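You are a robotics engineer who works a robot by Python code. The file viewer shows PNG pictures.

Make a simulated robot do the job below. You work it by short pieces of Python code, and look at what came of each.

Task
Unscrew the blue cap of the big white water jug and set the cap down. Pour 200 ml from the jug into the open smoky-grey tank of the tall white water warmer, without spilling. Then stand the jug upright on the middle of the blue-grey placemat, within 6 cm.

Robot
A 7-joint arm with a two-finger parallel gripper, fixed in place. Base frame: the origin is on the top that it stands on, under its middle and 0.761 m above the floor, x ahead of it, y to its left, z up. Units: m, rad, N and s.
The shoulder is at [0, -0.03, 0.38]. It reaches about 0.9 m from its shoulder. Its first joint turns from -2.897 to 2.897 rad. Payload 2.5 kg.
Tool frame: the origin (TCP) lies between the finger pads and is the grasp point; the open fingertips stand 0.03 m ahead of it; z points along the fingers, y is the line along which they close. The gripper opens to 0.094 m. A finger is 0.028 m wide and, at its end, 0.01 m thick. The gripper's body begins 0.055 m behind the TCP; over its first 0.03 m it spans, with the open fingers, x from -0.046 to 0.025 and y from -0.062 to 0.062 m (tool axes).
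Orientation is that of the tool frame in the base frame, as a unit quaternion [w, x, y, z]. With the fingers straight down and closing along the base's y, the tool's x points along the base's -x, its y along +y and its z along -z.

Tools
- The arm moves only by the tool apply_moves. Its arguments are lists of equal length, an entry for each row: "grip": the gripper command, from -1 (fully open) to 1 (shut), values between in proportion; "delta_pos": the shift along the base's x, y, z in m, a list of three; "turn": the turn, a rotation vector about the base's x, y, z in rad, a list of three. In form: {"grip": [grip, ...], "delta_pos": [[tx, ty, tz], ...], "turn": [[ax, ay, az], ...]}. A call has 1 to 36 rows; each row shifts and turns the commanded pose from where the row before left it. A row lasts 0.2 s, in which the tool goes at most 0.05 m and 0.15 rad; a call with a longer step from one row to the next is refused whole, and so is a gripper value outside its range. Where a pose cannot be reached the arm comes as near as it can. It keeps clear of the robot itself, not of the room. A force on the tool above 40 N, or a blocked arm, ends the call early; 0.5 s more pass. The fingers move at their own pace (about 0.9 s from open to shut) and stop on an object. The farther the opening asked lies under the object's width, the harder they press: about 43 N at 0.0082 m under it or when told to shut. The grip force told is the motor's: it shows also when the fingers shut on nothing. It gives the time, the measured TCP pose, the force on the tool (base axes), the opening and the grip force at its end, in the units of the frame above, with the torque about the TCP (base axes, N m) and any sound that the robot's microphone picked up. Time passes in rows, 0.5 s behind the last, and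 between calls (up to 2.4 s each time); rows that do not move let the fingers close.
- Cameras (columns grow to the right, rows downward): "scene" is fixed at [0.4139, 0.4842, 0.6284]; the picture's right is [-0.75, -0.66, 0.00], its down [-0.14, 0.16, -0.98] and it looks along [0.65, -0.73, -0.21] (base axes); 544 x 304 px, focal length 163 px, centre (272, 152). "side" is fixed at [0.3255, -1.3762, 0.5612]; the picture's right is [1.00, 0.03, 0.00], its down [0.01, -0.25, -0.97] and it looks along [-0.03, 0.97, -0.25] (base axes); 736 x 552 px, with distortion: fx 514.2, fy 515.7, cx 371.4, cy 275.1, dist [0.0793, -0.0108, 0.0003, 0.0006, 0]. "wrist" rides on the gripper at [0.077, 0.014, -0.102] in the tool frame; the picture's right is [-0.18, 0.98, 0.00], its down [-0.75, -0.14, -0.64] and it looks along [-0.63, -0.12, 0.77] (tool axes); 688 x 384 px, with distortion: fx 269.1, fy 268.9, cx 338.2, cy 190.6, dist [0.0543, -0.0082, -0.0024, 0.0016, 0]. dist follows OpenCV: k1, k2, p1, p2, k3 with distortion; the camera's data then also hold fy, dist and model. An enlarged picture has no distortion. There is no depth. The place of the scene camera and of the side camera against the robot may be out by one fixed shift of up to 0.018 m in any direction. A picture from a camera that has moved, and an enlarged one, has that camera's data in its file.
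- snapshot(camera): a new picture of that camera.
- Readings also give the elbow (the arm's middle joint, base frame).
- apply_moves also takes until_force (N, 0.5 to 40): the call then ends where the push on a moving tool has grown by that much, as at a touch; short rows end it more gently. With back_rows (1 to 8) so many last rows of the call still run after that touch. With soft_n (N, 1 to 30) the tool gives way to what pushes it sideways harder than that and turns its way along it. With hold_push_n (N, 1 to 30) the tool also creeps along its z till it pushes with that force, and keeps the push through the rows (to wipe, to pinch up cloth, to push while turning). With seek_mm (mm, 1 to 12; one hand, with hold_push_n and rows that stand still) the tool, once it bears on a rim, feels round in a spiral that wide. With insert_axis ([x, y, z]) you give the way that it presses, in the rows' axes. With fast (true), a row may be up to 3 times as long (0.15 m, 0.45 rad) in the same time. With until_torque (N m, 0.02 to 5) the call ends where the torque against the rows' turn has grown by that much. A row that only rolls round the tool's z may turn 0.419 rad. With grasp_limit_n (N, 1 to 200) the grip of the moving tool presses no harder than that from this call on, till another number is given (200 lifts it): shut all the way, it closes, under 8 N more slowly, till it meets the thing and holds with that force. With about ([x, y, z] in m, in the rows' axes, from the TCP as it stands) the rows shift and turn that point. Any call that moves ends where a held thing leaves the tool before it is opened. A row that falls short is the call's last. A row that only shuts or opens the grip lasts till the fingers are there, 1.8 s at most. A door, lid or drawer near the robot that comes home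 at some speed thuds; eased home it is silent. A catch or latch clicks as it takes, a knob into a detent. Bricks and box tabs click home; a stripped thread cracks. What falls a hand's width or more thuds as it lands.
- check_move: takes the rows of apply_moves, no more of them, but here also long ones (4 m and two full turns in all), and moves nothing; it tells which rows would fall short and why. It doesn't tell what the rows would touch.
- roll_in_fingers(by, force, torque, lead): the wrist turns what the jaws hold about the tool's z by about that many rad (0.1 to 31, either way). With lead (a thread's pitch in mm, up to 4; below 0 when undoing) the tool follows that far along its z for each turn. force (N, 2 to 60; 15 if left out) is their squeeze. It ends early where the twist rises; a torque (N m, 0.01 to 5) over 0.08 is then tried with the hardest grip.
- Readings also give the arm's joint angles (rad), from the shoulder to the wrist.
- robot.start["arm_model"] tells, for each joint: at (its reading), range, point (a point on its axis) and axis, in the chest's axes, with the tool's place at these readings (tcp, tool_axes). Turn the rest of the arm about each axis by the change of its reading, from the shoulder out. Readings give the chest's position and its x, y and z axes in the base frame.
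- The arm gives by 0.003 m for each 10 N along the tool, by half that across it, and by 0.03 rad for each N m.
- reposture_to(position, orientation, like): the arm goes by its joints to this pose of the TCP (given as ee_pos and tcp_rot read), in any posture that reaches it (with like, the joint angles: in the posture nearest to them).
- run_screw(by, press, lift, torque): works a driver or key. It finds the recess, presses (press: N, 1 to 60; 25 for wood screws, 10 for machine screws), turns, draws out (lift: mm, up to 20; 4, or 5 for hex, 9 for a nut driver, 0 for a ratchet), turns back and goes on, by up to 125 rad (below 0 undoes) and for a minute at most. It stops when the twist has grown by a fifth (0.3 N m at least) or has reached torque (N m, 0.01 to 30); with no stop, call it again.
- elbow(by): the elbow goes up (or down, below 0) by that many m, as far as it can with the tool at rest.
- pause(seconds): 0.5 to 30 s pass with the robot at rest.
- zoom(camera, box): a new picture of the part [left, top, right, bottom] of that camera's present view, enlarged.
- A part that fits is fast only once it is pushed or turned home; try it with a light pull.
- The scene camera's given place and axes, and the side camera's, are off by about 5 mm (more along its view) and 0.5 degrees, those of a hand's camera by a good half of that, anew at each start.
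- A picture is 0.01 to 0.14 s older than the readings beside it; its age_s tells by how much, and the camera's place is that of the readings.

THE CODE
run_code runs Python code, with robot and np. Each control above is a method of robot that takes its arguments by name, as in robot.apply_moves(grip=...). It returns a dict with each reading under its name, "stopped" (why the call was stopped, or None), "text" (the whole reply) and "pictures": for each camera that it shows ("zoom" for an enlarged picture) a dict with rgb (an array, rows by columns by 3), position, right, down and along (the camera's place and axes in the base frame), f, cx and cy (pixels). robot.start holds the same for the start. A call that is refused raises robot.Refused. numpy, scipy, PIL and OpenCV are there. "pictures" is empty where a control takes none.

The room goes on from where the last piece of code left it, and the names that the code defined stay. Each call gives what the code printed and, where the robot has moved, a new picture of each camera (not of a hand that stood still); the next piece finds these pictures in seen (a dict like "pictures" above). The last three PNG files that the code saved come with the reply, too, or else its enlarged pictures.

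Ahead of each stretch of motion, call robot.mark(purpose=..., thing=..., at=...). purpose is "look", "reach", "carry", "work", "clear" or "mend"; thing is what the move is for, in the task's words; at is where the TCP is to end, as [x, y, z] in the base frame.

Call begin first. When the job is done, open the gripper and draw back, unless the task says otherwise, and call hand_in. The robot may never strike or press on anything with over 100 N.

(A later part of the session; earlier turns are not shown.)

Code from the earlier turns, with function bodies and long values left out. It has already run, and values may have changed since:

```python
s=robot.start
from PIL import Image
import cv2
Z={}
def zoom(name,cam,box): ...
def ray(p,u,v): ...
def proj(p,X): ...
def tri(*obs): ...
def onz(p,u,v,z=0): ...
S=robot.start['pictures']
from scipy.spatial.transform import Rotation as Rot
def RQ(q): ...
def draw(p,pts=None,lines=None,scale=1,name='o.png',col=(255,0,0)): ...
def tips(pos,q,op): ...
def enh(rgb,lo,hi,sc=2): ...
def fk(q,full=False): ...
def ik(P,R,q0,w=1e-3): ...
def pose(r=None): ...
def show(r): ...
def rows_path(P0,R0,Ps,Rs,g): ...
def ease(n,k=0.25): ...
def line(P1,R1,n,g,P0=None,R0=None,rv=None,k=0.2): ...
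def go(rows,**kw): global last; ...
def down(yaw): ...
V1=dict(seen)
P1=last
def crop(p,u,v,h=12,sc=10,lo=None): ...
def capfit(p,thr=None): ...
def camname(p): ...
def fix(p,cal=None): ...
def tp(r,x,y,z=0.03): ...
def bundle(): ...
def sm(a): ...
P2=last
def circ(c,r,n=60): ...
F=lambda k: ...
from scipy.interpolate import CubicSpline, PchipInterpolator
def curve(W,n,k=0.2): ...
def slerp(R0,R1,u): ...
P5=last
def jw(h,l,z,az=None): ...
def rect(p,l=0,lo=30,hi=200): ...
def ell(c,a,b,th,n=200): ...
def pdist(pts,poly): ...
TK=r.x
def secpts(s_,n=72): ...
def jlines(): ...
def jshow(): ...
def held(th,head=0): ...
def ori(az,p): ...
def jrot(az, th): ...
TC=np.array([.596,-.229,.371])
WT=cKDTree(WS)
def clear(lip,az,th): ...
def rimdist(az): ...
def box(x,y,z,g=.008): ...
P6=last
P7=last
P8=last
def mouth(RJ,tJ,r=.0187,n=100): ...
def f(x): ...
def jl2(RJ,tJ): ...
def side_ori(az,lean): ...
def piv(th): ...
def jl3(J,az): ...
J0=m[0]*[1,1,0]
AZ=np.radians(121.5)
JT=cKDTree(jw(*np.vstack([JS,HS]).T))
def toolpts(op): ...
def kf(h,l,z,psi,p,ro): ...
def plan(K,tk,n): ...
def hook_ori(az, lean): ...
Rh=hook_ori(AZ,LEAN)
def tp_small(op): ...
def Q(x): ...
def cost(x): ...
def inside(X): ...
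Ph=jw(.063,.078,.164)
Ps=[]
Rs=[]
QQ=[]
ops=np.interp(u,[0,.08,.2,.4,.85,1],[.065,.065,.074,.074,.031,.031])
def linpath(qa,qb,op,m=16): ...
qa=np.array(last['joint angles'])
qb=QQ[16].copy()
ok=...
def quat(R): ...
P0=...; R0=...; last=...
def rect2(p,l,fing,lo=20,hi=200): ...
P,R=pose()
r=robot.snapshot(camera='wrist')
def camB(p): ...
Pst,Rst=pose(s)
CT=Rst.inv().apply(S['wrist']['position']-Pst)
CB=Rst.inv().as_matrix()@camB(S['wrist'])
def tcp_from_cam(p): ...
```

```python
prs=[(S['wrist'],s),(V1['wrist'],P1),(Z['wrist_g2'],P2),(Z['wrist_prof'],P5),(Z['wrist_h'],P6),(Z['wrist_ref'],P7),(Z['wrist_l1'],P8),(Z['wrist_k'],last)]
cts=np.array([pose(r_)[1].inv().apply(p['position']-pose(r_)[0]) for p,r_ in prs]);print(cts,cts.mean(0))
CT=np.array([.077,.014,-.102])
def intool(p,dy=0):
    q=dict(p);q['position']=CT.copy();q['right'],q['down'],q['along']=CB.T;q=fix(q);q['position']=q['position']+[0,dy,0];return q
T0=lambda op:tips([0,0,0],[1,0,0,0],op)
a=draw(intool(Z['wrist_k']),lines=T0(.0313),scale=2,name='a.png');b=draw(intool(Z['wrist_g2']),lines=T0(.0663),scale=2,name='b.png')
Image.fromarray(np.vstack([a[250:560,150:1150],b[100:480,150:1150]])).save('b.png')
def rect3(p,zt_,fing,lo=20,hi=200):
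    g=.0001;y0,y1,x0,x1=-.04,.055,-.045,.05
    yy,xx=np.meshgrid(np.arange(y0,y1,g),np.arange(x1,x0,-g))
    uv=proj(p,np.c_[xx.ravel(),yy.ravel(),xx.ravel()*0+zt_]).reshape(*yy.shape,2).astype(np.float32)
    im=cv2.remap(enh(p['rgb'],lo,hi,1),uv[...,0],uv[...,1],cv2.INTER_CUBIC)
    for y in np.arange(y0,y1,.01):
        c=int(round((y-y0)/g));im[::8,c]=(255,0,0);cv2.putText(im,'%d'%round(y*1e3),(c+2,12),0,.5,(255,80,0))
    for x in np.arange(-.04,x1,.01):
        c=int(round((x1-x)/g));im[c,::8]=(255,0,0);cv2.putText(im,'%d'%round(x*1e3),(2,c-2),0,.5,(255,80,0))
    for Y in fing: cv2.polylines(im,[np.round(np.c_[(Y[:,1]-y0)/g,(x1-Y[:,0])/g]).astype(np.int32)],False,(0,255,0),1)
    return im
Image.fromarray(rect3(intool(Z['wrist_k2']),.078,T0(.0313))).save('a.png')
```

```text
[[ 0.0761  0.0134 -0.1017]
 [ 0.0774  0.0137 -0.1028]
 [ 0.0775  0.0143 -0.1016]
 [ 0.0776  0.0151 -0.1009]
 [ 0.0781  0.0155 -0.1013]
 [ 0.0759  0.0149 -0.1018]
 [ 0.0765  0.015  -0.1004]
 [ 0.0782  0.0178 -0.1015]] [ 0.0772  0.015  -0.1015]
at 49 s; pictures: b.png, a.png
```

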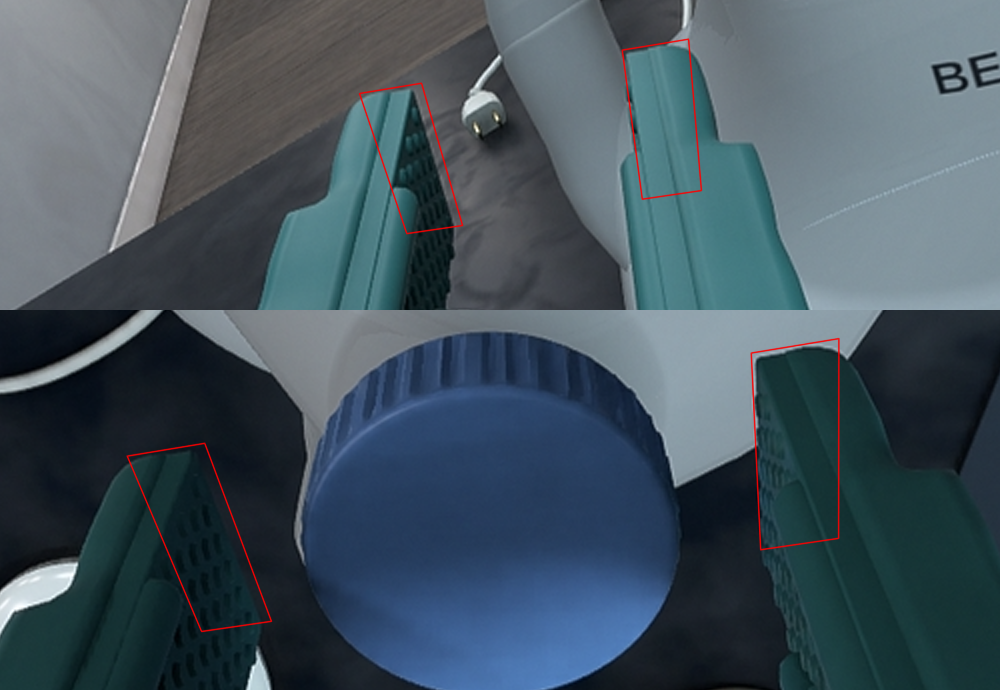

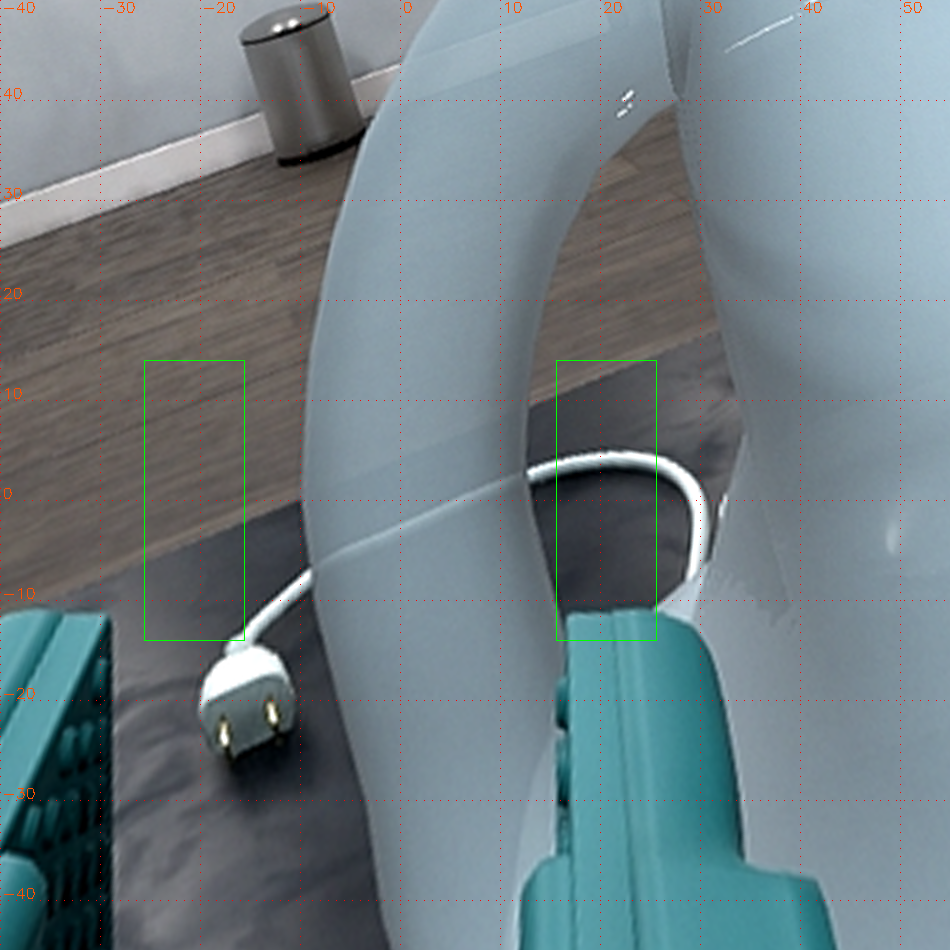

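```python
R0=Rh
adv=np.array([.005,.010,.015,.020,.025,.030,.035,.040,.045,.050,.054,.058,.061]);al=sm(np.arange(1,14)/3.5)
Ps=[R0.apply([.003*a,.0021*a,d]) for a,d in zip(al,adv)];Rs=[R0*Rot.from_rotvec([0,0,-.062*a]) for a in al]
gop=1-.029/.047
robot.mark(purpose='reach',thing='handle of the water jug',at=[float(a) for a in Ph+Ps[-1]])
rows=rows_path(np.zeros(3),R0,Ps,Rs,gop)
rows['grip']=[1-.0313/.047]*13
print(Ph+Ps[-1])
r=go(rows,until_force=3)
zoom('wrist_k3','wrist',[250,40,430,240])
Image.fromarray(rect3(intool(Z['wrist_k3']),.017,T0(last['opening']))).save('a.png');Image.fromarray(enh(Z['wrist_k3']['rgb'],20,200,2)).save('b.png')
zoom('scene_k3','scene',[400,215,465,275]);Image.fromarray(enh(Z['scene_k3']['rgb'],10,200,2.5)).save('c.png')
```

```text
[ 0.3082 -0.2649  0.1663]
{'stopped': None, 'clock': 52.3, 'ee_pos': [0.3081, -0.2646, 0.1637], 'tcp_rot': [-0.272, 0.698, 0.113, 0.653], 'contact_force': [-1.0, 0.3, 0.8], 'moment': [-0.02, 0.02, -0.04], 'opening': 0.0313, 'grip_force': 0.0, 'joint angles': [1.34, 1.173, 0.154, 2.042, 1.314, 1.417, 0.202], 'elbow': [0.0852, -0.3718, 0.4876], "joints allow a turn about the tool's z of": [2.793, -4.712]}
wrist_k3 {'position': array([ 0.2392, -0.3457,  0.2386]), 'right': array([ 0.4804, -0.7774, -0.4059]), 'down': array([-0.71  , -0.0731, -0.7004]), 'along': array([ 0.5148,  0.6247, -0.5871]), 'f': np.float64(521.5), 'cx': np.float64(340.8), 'cy': np.float64(286.3), 'age_s': np.float64(0.037)} (382, 688, 3)
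scene_k3 {'position': array([0.4139, 0.4842, 0.6284]), 'right': array([-0.7506, -0.6608,  0.    ]), 'down': array([-0.1413,  0.1605, -0.9769]), 'along': array([ 0.6455, -0.7332, -0.2139]), 'f': np.float64(825.9), 'cx': np.float64(-541.2), 'cy': np.float64(-319.2), 'age_s': np.float64(0.032)} (304, 544, 3)
at 52 s; pictures: scene, wrist, side, a.png, b.png, c.png
```

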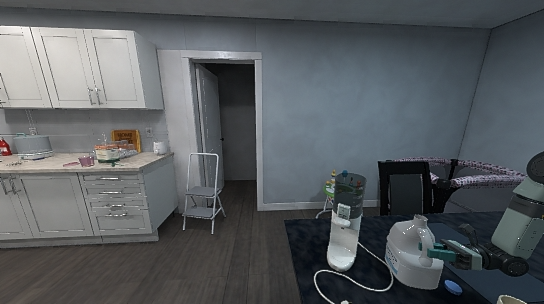

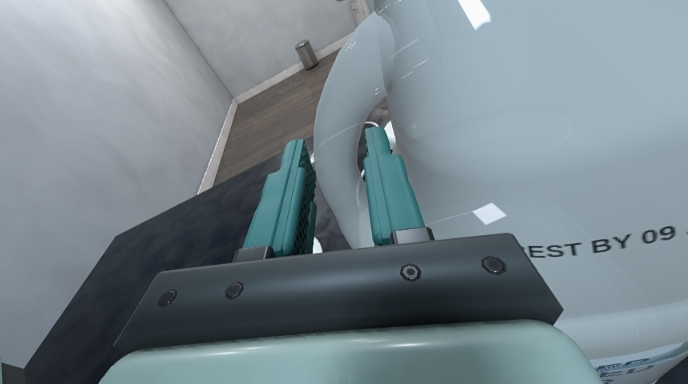

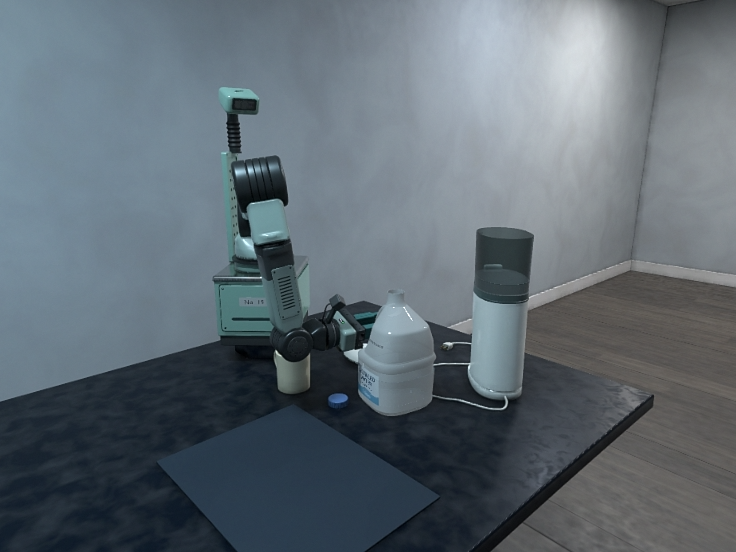

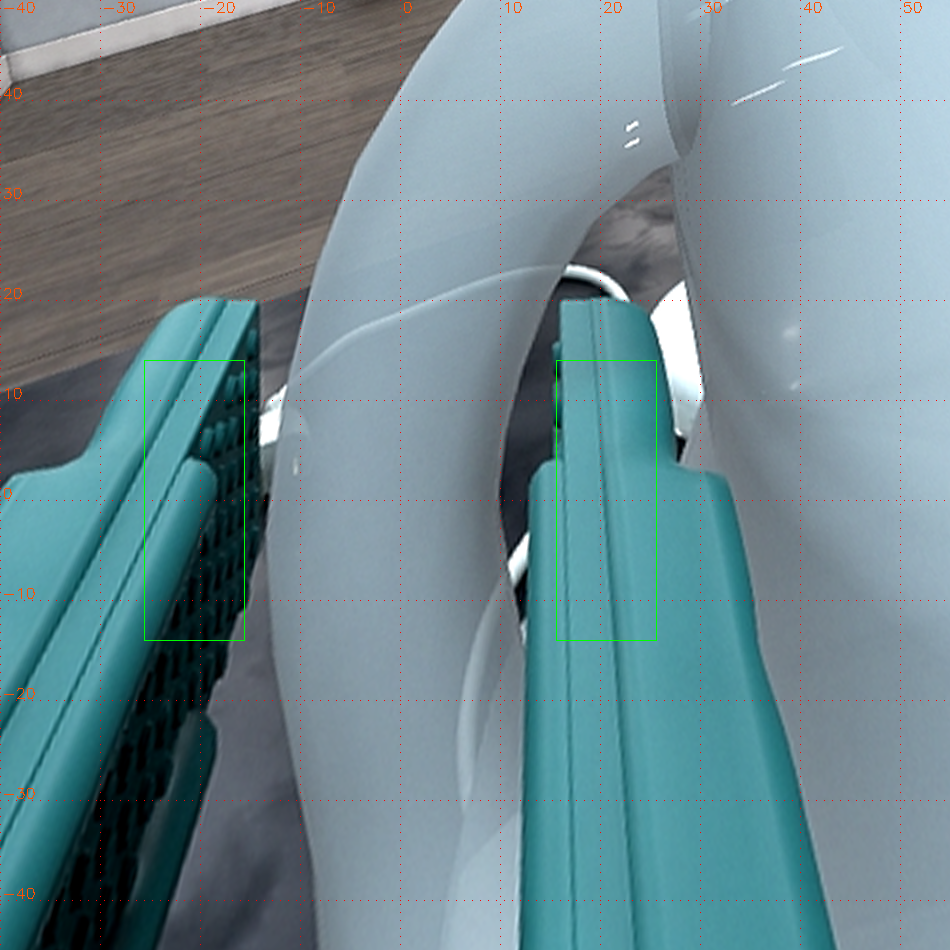

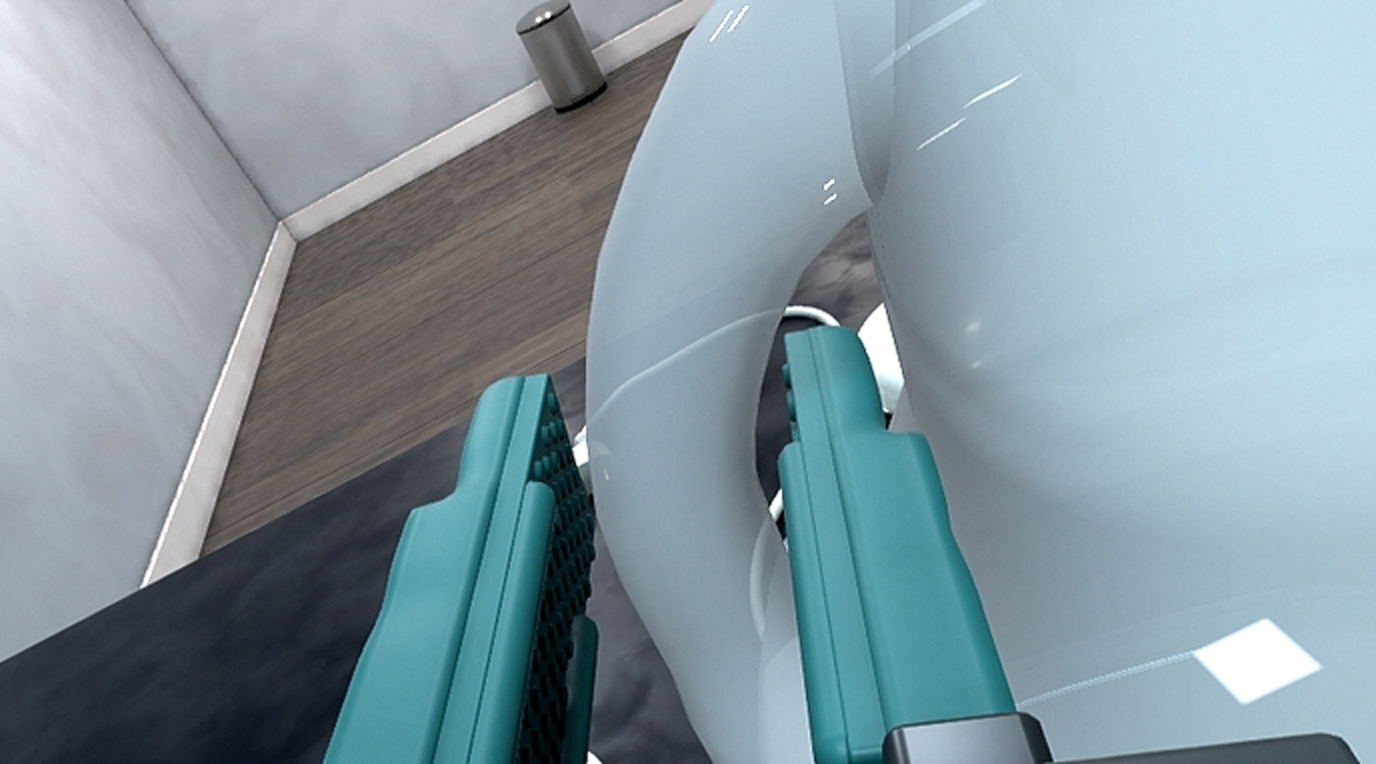

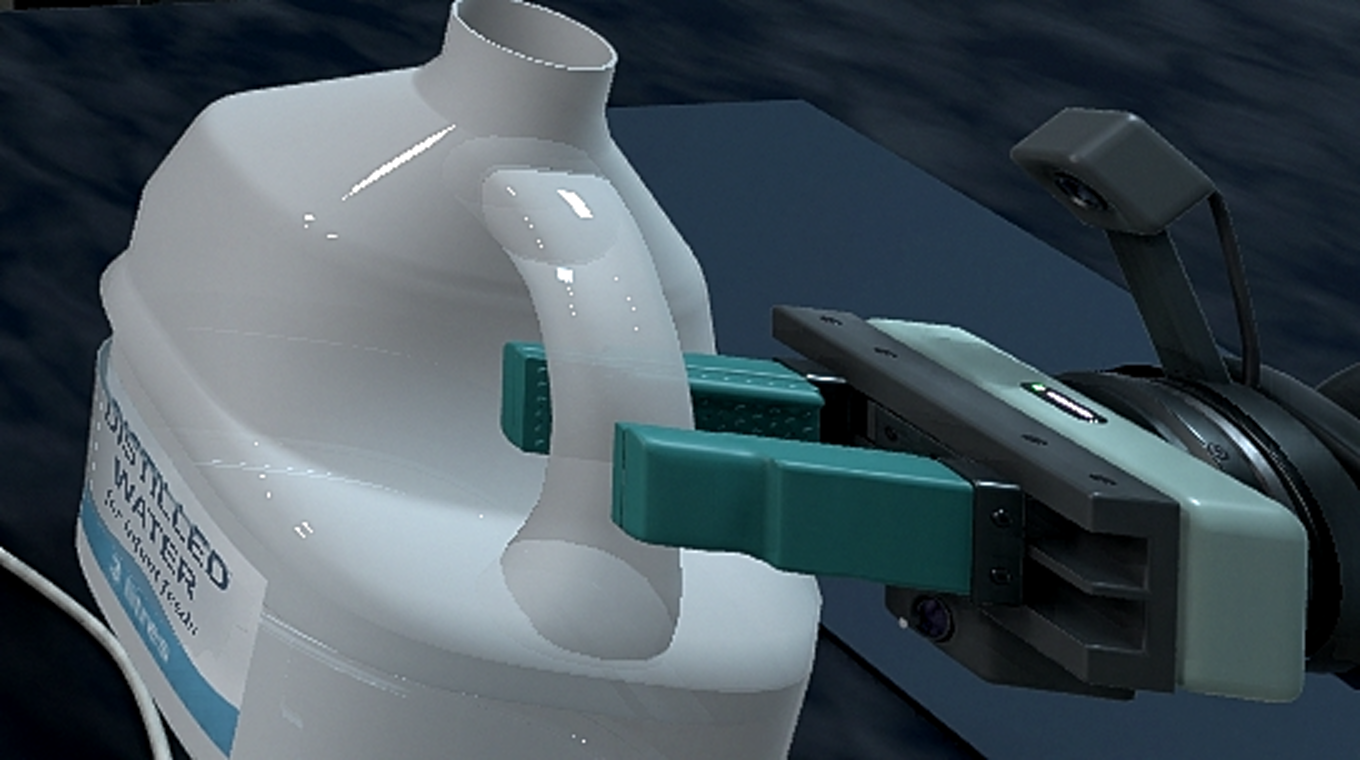

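```python
Rk=Rh*Rot.from_rotvec([0,0,-.062]);Pk=Ph+Ps[-1]
robot.mark(purpose='reach',thing='handle of the water jug',at=[float(a) for a in Pk])
r=go(dict(grip=[1.0],delta_pos=[[0,0,0]],turn=[[0,0,0]]))
P9=last
zoom('wrist_ref2','wrist',[250,0,600,300]);zoom('side_ref2','side',[310,250,460,430])
robot.mark(purpose='carry',thing='water jug',at=[float(a) for a in Pk+[0,0,.04]])
dz=[.002,.004,.006,.008,.008,.007,.005,0,0,0]
r=go(dict(grip=[1.0]*len(dz),delta_pos=[[0,0,a] for a in dz],turn=[[0,0,0]]*len(dz)))
P10=last
zoom('wrist_l3','wrist',[250,0,600,300]);zoom('side_l3','side',[310,250,460,430])
Image.fromarray(np.hstack([enh(Z[k]['rgb'],20,200,1) for k in('wrist_ref2','wrist_l3')])).save('a.png')
Image.fromarray(np.hstack([enh(Z[k]['rgb'],20,200,1) for k in('side_ref2','side_l3')])).save('b.png')
```

```text
{'stopped': None, 'clock': 52.9, 'ee_pos': [0.3087, -0.2638, 0.166], 'tcp_rot': [-0.271, 0.698, 0.111, 0.653], 'contact_force': [1.5, -1.9, -0.5], 'mean force': [0.82, -1.31, 0.09], 'moment': [-0.01, 0.05, -0.01], 'opening': 0.0237, 'grip_force': 42.9, 'joint angles': [1.34, 1.171, 0.154, 2.042, 1.316, 1.415, 0.204], 'elbow': [0.0852, -0.3718, 0.4876], "joints allow a turn about the tool's z of": [2.793, -4.712]}
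wrist_ref2 {'position': array([ 0.2395, -0.3462,  0.2386]), 'right': array([ 0.4782, -0.7779, -0.4075]), 'down': array([-0.7114, -0.0711, -0.6992]), 'along': array([ 0.5149,  0.6243, -0.5875]), 'f': np.float64(350.8), 'cx': np.float64(238.7), 'cy': np.float64(240.7), 'age_s': np.float64(0.035)} (382, 688, 3)
side_ref2 {'position': array([ 0.3255, -1.3762,  0.5612]), 'right': array([0.9994, 0.0349, 0.    ]), 'down': array([ 0.0087, -0.2504, -0.9681]), 'along': array([-0.0338,  0.9675, -0.2506]), 'f': np.float64(1587.1), 'cx': np.float64(326.1), 'cy': np.float64(77.0), 'age_s': np.float64(0.033)} (550, 736, 3)
{'stopped': None, 'clock': 55.0, 'ee_pos': [0.3098, -0.264, 0.2063], 'tcp_rot': [-0.272, 0.697, 0.112, 0.654], 'contact_force': [-0.6, -0.5, -14.6], 'mean force': [-0.14, -0.19, -15.17], 'moment': [0.66, 0.71, 0.0], 'opening': 0.0237, 'grip_force': 43.0, 'joint angles': [1.347, 1.059, 0.166, 2.112, 1.325, 1.428, 0.244], 'elbow': [0.0799, -0.3562, 0.5275], "joints allow a turn about the tool's z of": [2.793, -4.887]}
wrist_l3 {'position': array([ 0.2384, -0.3457,  0.2785]), 'right': array([ 0.4794, -0.7792, -0.4038]), 'down': array([-0.7081, -0.0716, -0.7025]), 'along': array([ 0.5184,  0.6227, -0.586 ]), 'f': np.float64(350.8), 'cx': np.float64(238.7), 'cy': np.float64(240.7), 'age_s': np.float64(0.044)} (382, 688, 3)
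side_l3 {'position': array([ 0.3255, -1.3762,  0.5612]), 'right': array([0.9994, 0.0349, 0.    ]), 'down': array([ 0.0087, -0.2504, -0.9681]), 'along': array([-0.0338,  0.9675, -0.2506]), 'f': np.float64(1587.1), 'cx': np.float64(326.1), 'cy': np.float64(77.0), 'age_s': np.float64(0.042)} (550, 736, 3)
at 55 s; pictures: scene, wrist, side, a.png, b.png
```

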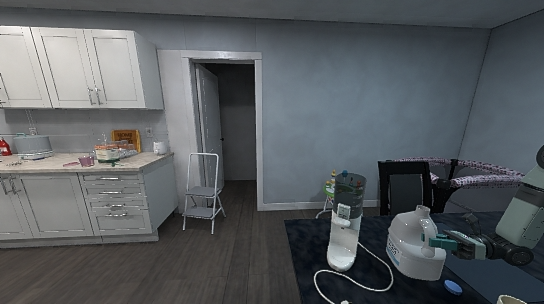

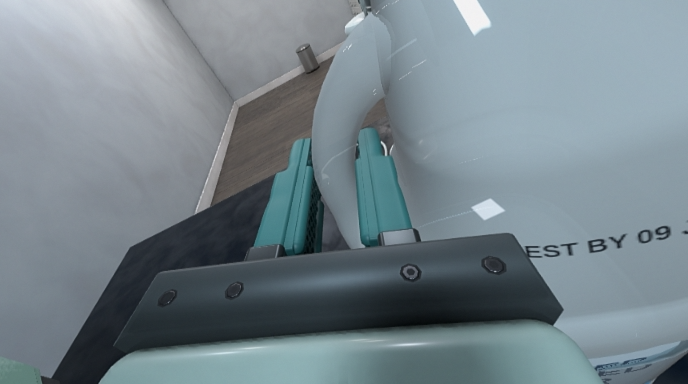

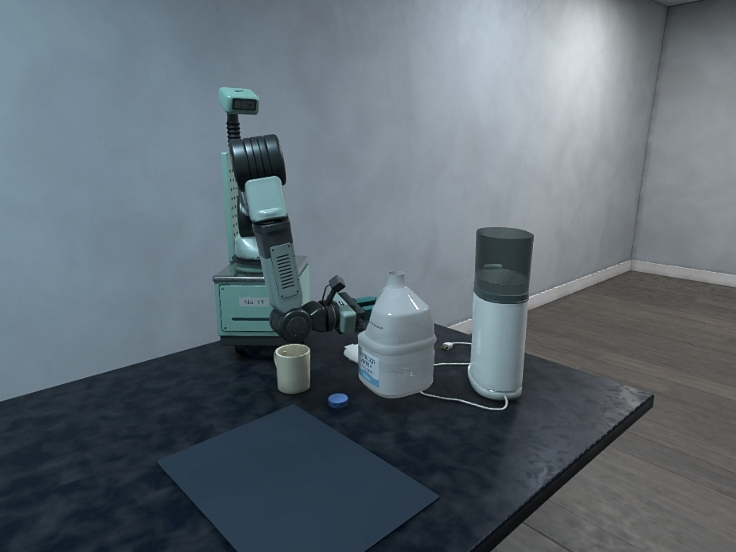

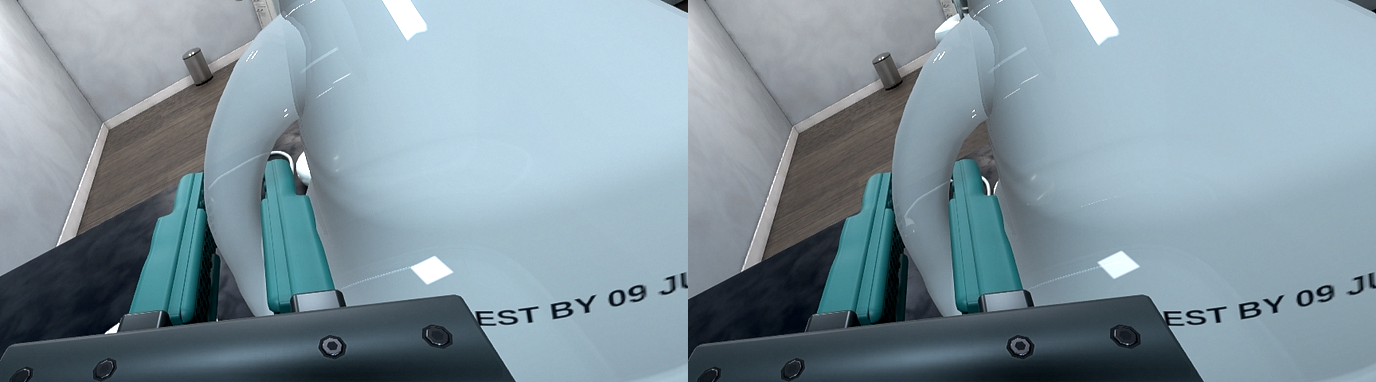

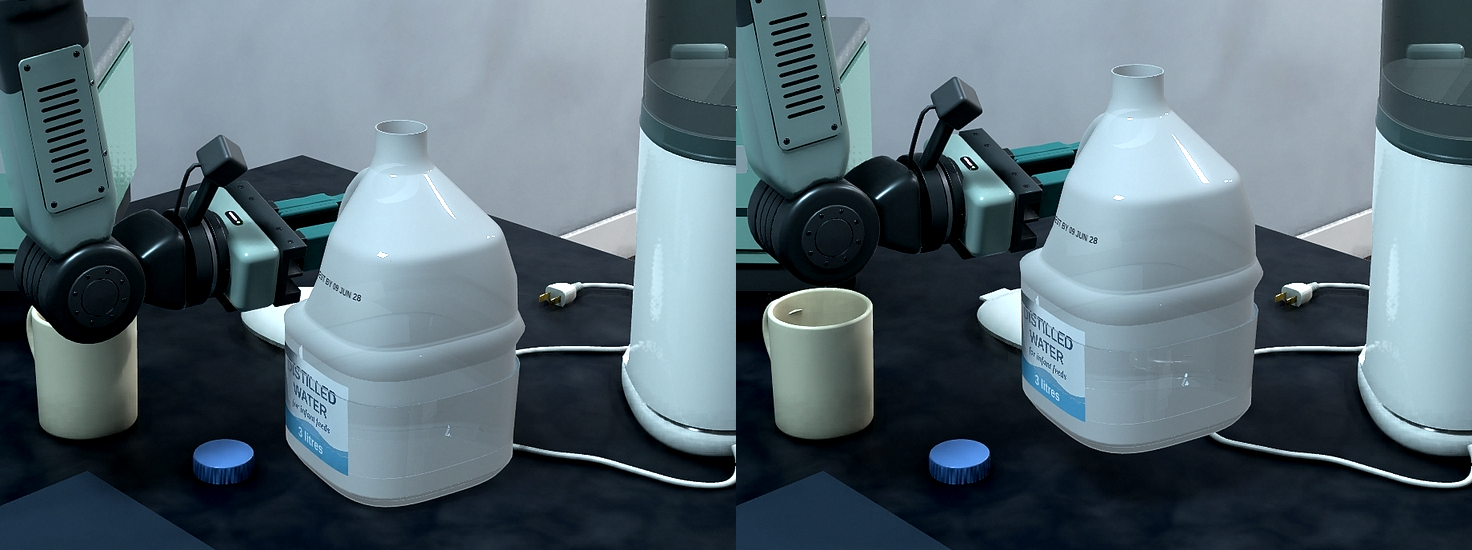

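```python
Pk=np.array([.3087,-.2645,.166]);RJ0=jrot(AZ-np.pi,0)
GP=RJ0.inv().apply(Pk-J0);GR=RJ0.inv()*Rk;print(GP)
LIP=np.array([-.0178,0,.2545])
def tool_for(lip,az,th): RJ=jrot(az,th);return lip+RJ.apply(GP-LIP),RJ*GR
def lip_for(P,az,th): return P+jrot(az,th).apply(LIP-GP)
AP=np.radians(-62);D=np.array([np.cos(AP),np.sin(AP),0]);print(rimdist(AP))
LP=TC-D*(rimdist(AP)-.050)+[0,0,.050];print('lip',LP,[round(clear(LP,AP,np.radians(t)),3) for t in(78,80,82,84,86,88,90,92,95)])
Pcur=Pk+[0,0,.04]
th1=np.radians(76);L1=LP+[0,0,.02]-D*.004;Pe,Re=tool_for(L1,AP,th1);print(Pe,clear(L1,AP,th1))
n=30
Ps,u=curve([Pcur,[.33,-.225,.30],[.395,-.165,.42],[.465,-.135,.485],Pe],n,.25)
ths=th1*PchipInterpolator([0,.15,.6,1],[0,.08,.62,1])(u);azs=AZ-np.pi+(AP-AZ+np.pi)*u
Rs=[jrot(a,t)*GR for a,t in zip(azs,ths)]
rows=rows_path(Pcur,Rk,Ps,Rs,1)
q=np.array(last['joint angles'])
for P,R,a,t in zip(Ps,Rs,azs,ths):
    lip=lip_for(P,a,t);q,e=ik(P,R,q);X=P+R.apply(toolpts(.024))
    print(P.round(3),round(np.degrees(t)),'jug-warmer',round(clear(lip,a,t),3),'tool',round(WT.query(X)[0].min(),3),q.round(2),round(e,4))
for t in(85,90,95,100,105): q,e=ik(*tool_for(LP,AP,np.radians(t)),q);print(t,q.round(2),e.round(4))
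print(robot.check_move(**rows)['text'])
```

```text
[0.0602 0.0163 0.166 ]
0.07472177912566799
lip [ 0.5844 -0.2072  0.421 ] [np.float64(0.001), np.float64(0.002), np.float64(0.004), np.float64(0.007), np.float64(0.009), np.float64(0.012), np.float64(0.014), np.float64(0.017), np.float64(0.021)]
[ 0.5189 -0.1188  0.4953] 0.010560551583172744
[ 0.309 -0.264  0.208] 0 jug-warmer 0.111 tool 0.191 [1.35 1.05 0.17 2.12 1.33 1.43 0.25] 0.0
[ 0.309 -0.262  0.211] 0 jug-warmer 0.11 tool 0.19 [1.35 1.04 0.17 2.13 1.33 1.43 0.26] 0.0
[ 0.31  -0.26   0.217] 1 jug-warmer 0.109 tool 0.189 [1.34 1.02 0.17 2.14 1.34 1.42 0.27] 0.0
[ 0.311 -0.257  0.226] 2 jug-warmer 0.107 tool 0.187 [1.34 1.   0.18 2.16 1.35 1.42 0.28] 0.0
[ 0.313 -0.252  0.236] 3 jug-warmer 0.104 tool 0.185 [1.34 0.97 0.18 2.19 1.36 1.42 0.31] 0.0
[ 0.316 -0.247  0.249] 4 jug-warmer 0.1 tool 0.182 [1.33 0.93 0.19 2.22 1.38 1.42 0.34] 0.0
[ 0.319 -0.241  0.263] 6 jug-warmer 0.096 tool 0.178 [1.33 0.89 0.2  2.25 1.4  1.42 0.38] 0.0
[ 0.324 -0.234  0.279] 9 jug-warmer 0.091 tool 0.173 [1.32 0.84 0.22 2.28 1.42 1.42 0.44] 0.0
[ 0.328 -0.227  0.294] 12 jug-warmer 0.087 tool 0.168 [1.31 0.79 0.23 2.31 1.45 1.42 0.52] 0.0
[ 0.333 -0.22   0.31 ] 16 jug-warmer 0.082 tool 0.163 [1.3  0.74 0.25 2.34 1.48 1.41 0.6 ] 0.0
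[ 0.339 -0.213  0.325] 20 jug-warmer 0.078 tool 0.157 [1.29 0.69 0.26 2.36 1.51 1.41 0.7 ] 0.0
[ 0.346 -0.206  0.34 ] 24 jug-warmer 0.074 tool 0.151 [1.28 0.64 0.28 2.38 1.54 1.41 0.8 ] 0.0
[ 0.353 -0.198  0.355] 29 jug-warmer 0.068 tool 0.144 [1.26 0.59 0.3  2.39 1.58 1.4  0.91] 0.0
[ 0.361 -0.19   0.37 ] 34 jug-warmer 0.062 tool 0.137 [1.25 0.55 0.33 2.4  1.62 1.39 1.02] 0.0
[ 0.37  -0.183  0.384] 38 jug-warmer 0.056 tool 0.13 [1.23 0.5  0.35 2.41 1.65 1.38 1.14] 0.0
[ 0.379 -0.176  0.398] 42 jug-warmer 0.05 tool 0.124 [1.22 0.46 0.37 2.41 1.69 1.37 1.25] 0.0
[ 0.388 -0.169  0.411] 46 jug-warmer 0.043 tool 0.119 [1.2  0.42 0.4  2.41 1.73 1.35 1.35] 0.0
[ 0.398 -0.163  0.424] 50 jug-warmer 0.037 tool 0.115 [1.19 0.38 0.42 2.4  1.76 1.33 1.45] 0.0
[ 0.409 -0.157  0.438] 53 jug-warmer 0.031 tool 0.113 [1.17 0.35 0.44 2.38 1.8  1.31 1.55] 0.0
[ 0.421 -0.152  0.452] 56 jug-warmer 0.025 tool 0.112 [1.15 0.32 0.46 2.36 1.83 1.29 1.65] 0.0
[ 0.434 -0.147  0.465] 60 jug-warmer 0.019 tool 0.113 [1.13 0.3  0.48 2.33 1.85 1.26 1.75] 0.0
[ 0.447 -0.141  0.476] 63 jug-warmer 0.015 tool 0.114 [1.11 0.29 0.5  2.3  1.88 1.22 1.84] 0.0
[ 0.461 -0.136  0.484] 66 jug-warmer 0.013 tool 0.114 [1.09 0.29 0.52 2.26 1.91 1.19 1.91] 0.0
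[ 0.475 -0.132  0.488] 69 jug-warmer 0.012 tool 0.113 [1.07 0.3  0.54 2.23 1.93 1.15 1.97] 0.0
[ 0.487 -0.128  0.491] 71 jug-warmer 0.011 tool 0.112 [1.05 0.31 0.55 2.21 1.95 1.12 2.01] 0.0
[ 0.498 -0.125  0.493] 73 jug-warmer 0.011 tool 0.108 [1.03 0.32 0.56 2.18 1.96 1.09 2.04] 0.0
[ 0.506 -0.122  0.495] 74 jug-warmer 0.011 tool 0.104 [1.02 0.33 0.57 2.16 1.97 1.07 2.07] 0.0
[ 0.513 -0.12   0.495] 75 jug-warmer 0.011 tool 0.1 [1.   0.35 0.58 2.14 1.98 1.05 2.08] 0.0
[ 0.517 -0.119  0.495] 76 jug-warmer 0.011 tool 0.098 [1.   0.35 0.58 2.13 1.99 1.04 2.09] 0.0
[ 0.519 -0.119  0.495] 76 jug-warmer 0.011 tool 0.097 [0.99 0.36 0.58 2.13 1.99 1.04 2.1 ] 0.0
85 [1.01 0.39 0.58 2.09 1.96 1.03 2.26] 0.0
90 [1.02 0.39 0.59 2.06 1.94 1.02 2.38] 0.0
95 [1.03 0.39 0.6  2.04 1.91 1.01 2.5 ] 0.0
100 [1.04 0.39 0.6  2.   1.89 1.01 2.63] 0.0
105 [1.05 0.4  0.6  1.97 1.86 1.   2.75] 0.0
every row is in reach
at 55 s; pictures: scene, wrist, side
```

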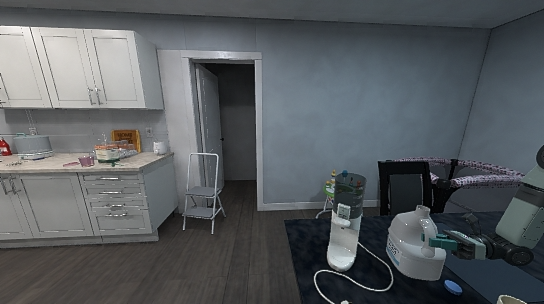

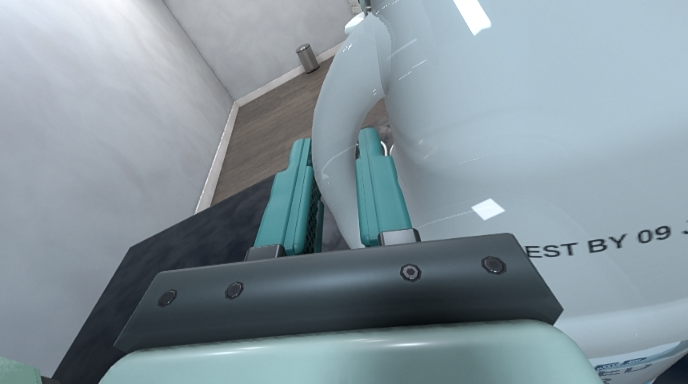

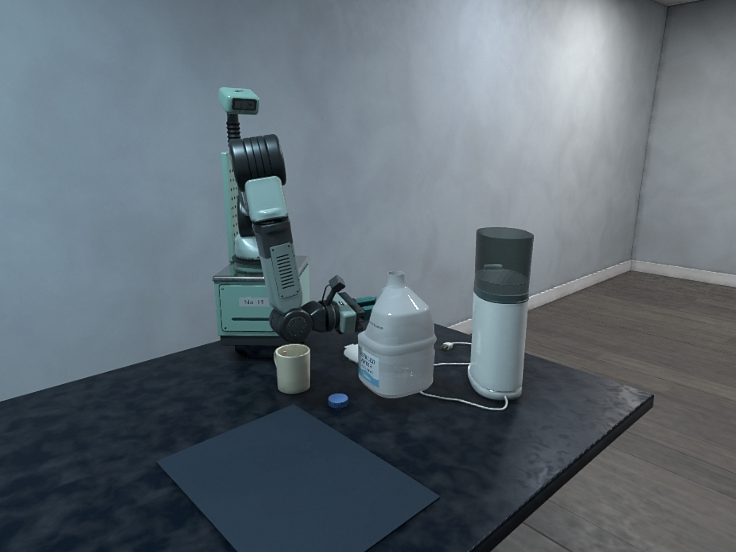

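```python
def lip_at(deg):
    e=np.interp(deg,[50,86],[.036,.050]);c=np.interp(deg,[50,78,88],[.026,.019,.013])
    base=TC-D*(rimdist(AP)-e)
    for h in np.arange(.2,.03,-.001):
        if clear(base+[0,0,h],AP,np.radians(deg))<c: break
    return base+[0,0,h+.001]
DG=np.array([52,58,64,70,76,80,84,88]);LL=np.array([lip_at(d) for d in DG]);print(np.c_[DG,LL])
LIPF=PchipInterpolator(np.r_[DG,110],np.vstack([LL,LL[-1]]))
th1=np.radians(58);Pe,Re=tool_for(LIPF(58),AP,th1);print(Pe)
n=26
Ps,u=curve([Pcur,[.33,-.228,.31],[.39,-.17,.445],[.46,-.135,.51],Pe],n,.25)
ths=th1*PchipInterpolator([0,.15,.6,1],[0,.08,.6,1])(u);azs=AZ-np.pi+(AP-AZ+np.pi)*u
Rs=[jrot(a,t)*GR for a,t in zip(azs,ths)]
rows=rows_path(Pcur,Rk,Ps,Rs,1)
q=np.array(last['joint angles']);mc=[]
for P,R,a,t in zip(Ps,Rs,azs,ths):
    q,e=ik(P,R,q);mc.append((round(clear(lip_for(P,a,t),a,t),3),round(q[3],2),round(e,4)))
print(np.array(mc).T,np.linalg.norm(rows['delta_pos'],axis=1).max())
print(robot.check_move(**rows)['text'])
```

```text
[[52.      0.5782 -0.1955  0.507 ]
 [58.      0.5793 -0.1976  0.493 ]
 [64.      0.5804 -0.1996  0.478 ]
 [70.      0.5815 -0.2017  0.466 ]
 [76.      0.5826 -0.2037  0.455 ]
 [80.      0.5833 -0.2051  0.446 ]
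 [84.      0.584  -0.2065  0.434 ]
 [88.      0.5844 -0.2072  0.423 ]]
[ 0.5102 -0.1025  0.5123]
[[0.111 0.11  0.108 0.105 0.102 0.097 0.091 0.086 0.08  0.075 0.069 0.063 0.056 0.048 0.041 0.033 0.027 0.024 0.024 0.024 0.023 0.023 0.023 0.023
  0.024 0.024]
 [2.12  2.13  2.15  2.18  2.21  2.25  2.28  2.31  2.34  2.36  2.38  2.39  2.4   2.4   2.39  2.38  2.35  2.32  2.28  2.25  2.22  2.2   2.19  2.17
  2.16  2.16 ]
 [0.    0.    0.    0.    0.    0.    0.    0.    0.    0.    0.    0.    0.    0.    0.    0.    0.    0.    0.    0.    0.    0.    0.    0.
  0.    0.   ]] 0.023969869112129078
every row is in reach
at 55 s; pictures: scene, wrist, side
```

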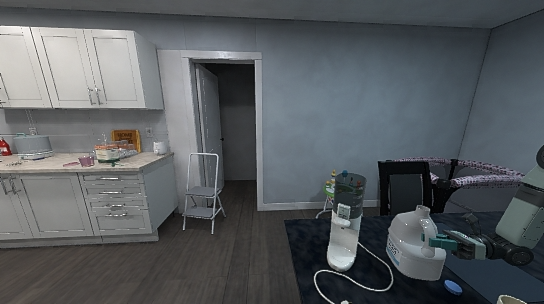

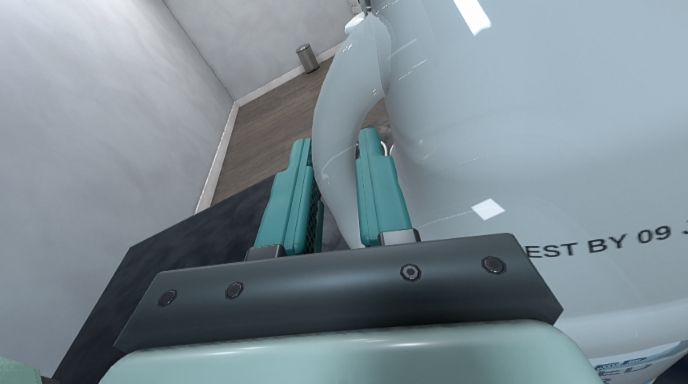

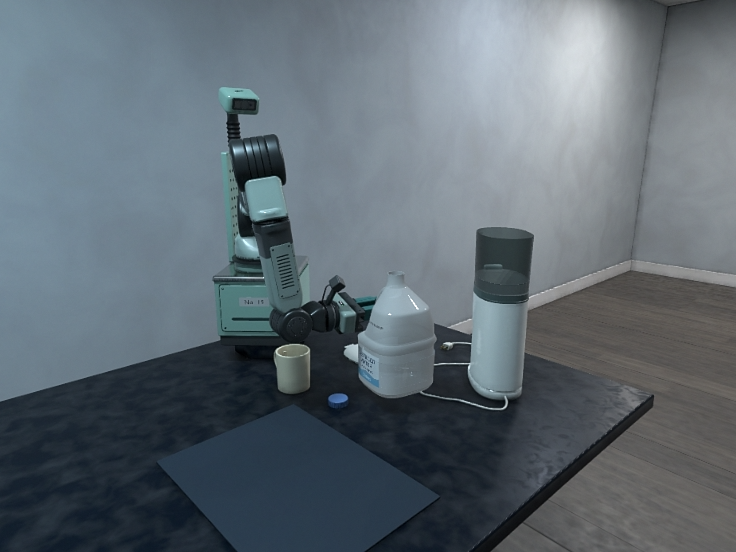

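```python
robot.mark(purpose='carry',thing='water jug',at=[float(a) for a in Pe])
for k in rows: rows[k]=rows[k]+[rows[k][-1] if k=='grip' else [0,0,0]]*3
r=go(rows);CMD=[Pe.copy(),Re];TH=58.
def jpose(P,R): RJ=R*GR.inv();return RJ,P-RJ.apply(GP)
zoom('side_p','side',[410,130,570,320]);zoom('scene_p','scene',[310,120,420,225])
RJ,tJ=jpose(*CMD)
E=ell(TK[:3],TK[3],TK[4],TK[5])
draw(F('side_p'),lines=jl2(RJ,tJ)[5:10]+[E],scale=2,name='a.png');draw(F('scene_p'),lines=jl2(RJ,tJ)[:10:2]+[E],scale=2.5,name='b.png')
Image.fromarray(enh(Z['side_p']['rgb'],30,200,2)).save('c.png')
```

```text
{'stopped': None, 'clock': 61.2, 'ee_pos': [0.5107, -0.1025, 0.5129], 'tcp_rot': [-0.539, 0.657, -0.261, 0.458], 'contact_force': [0.1, 0.0, -14.7], 'mean force': [-0.07, 0.03, -15.36], 'moment': [-0.64, -0.05, 0.01], 'opening': 0.023, 'grip_force': 42.8, 'joint angles': [0.948, 0.274, 0.543, 2.159, 2.021, 1.049, 1.819], 'elbow': [0.0907, -0.1263, 0.7252], "joints allow a turn about the tool's z of": [1.222, -4.887]}
side_p {'position': array([ 0.3255, -1.3762,  0.5612]), 'right': array([0.9994, 0.0349, 0.    ]), 'down': array([ 0.0087, -0.2504, -0.9681]), 'along': array([-0.0338,  0.9675, -0.2506]), 'f': np.float64(1501.7), 'cx': np.float64(25.7), 'cy': np.float64(419.7), 'age_s': np.float64(0.029)} (550, 736, 3)
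scene_p {'position': array([0.4139, 0.4842, 0.6284]), 'right': array([-0.7506, -0.6608,  0.    ]), 'down': array([-0.1413,  0.1605, -0.9769]), 'along': array([ 0.6455, -0.7332, -0.2139]), 'f': np.float64(471.9), 'cx': np.float64(2.7), 'cy': np.float64(92.6), 'age_s': np.float64(0.027)} (304, 544, 3)
at 61 s; pictures: scene, wrist, side, a.png, b.png, c.png
```

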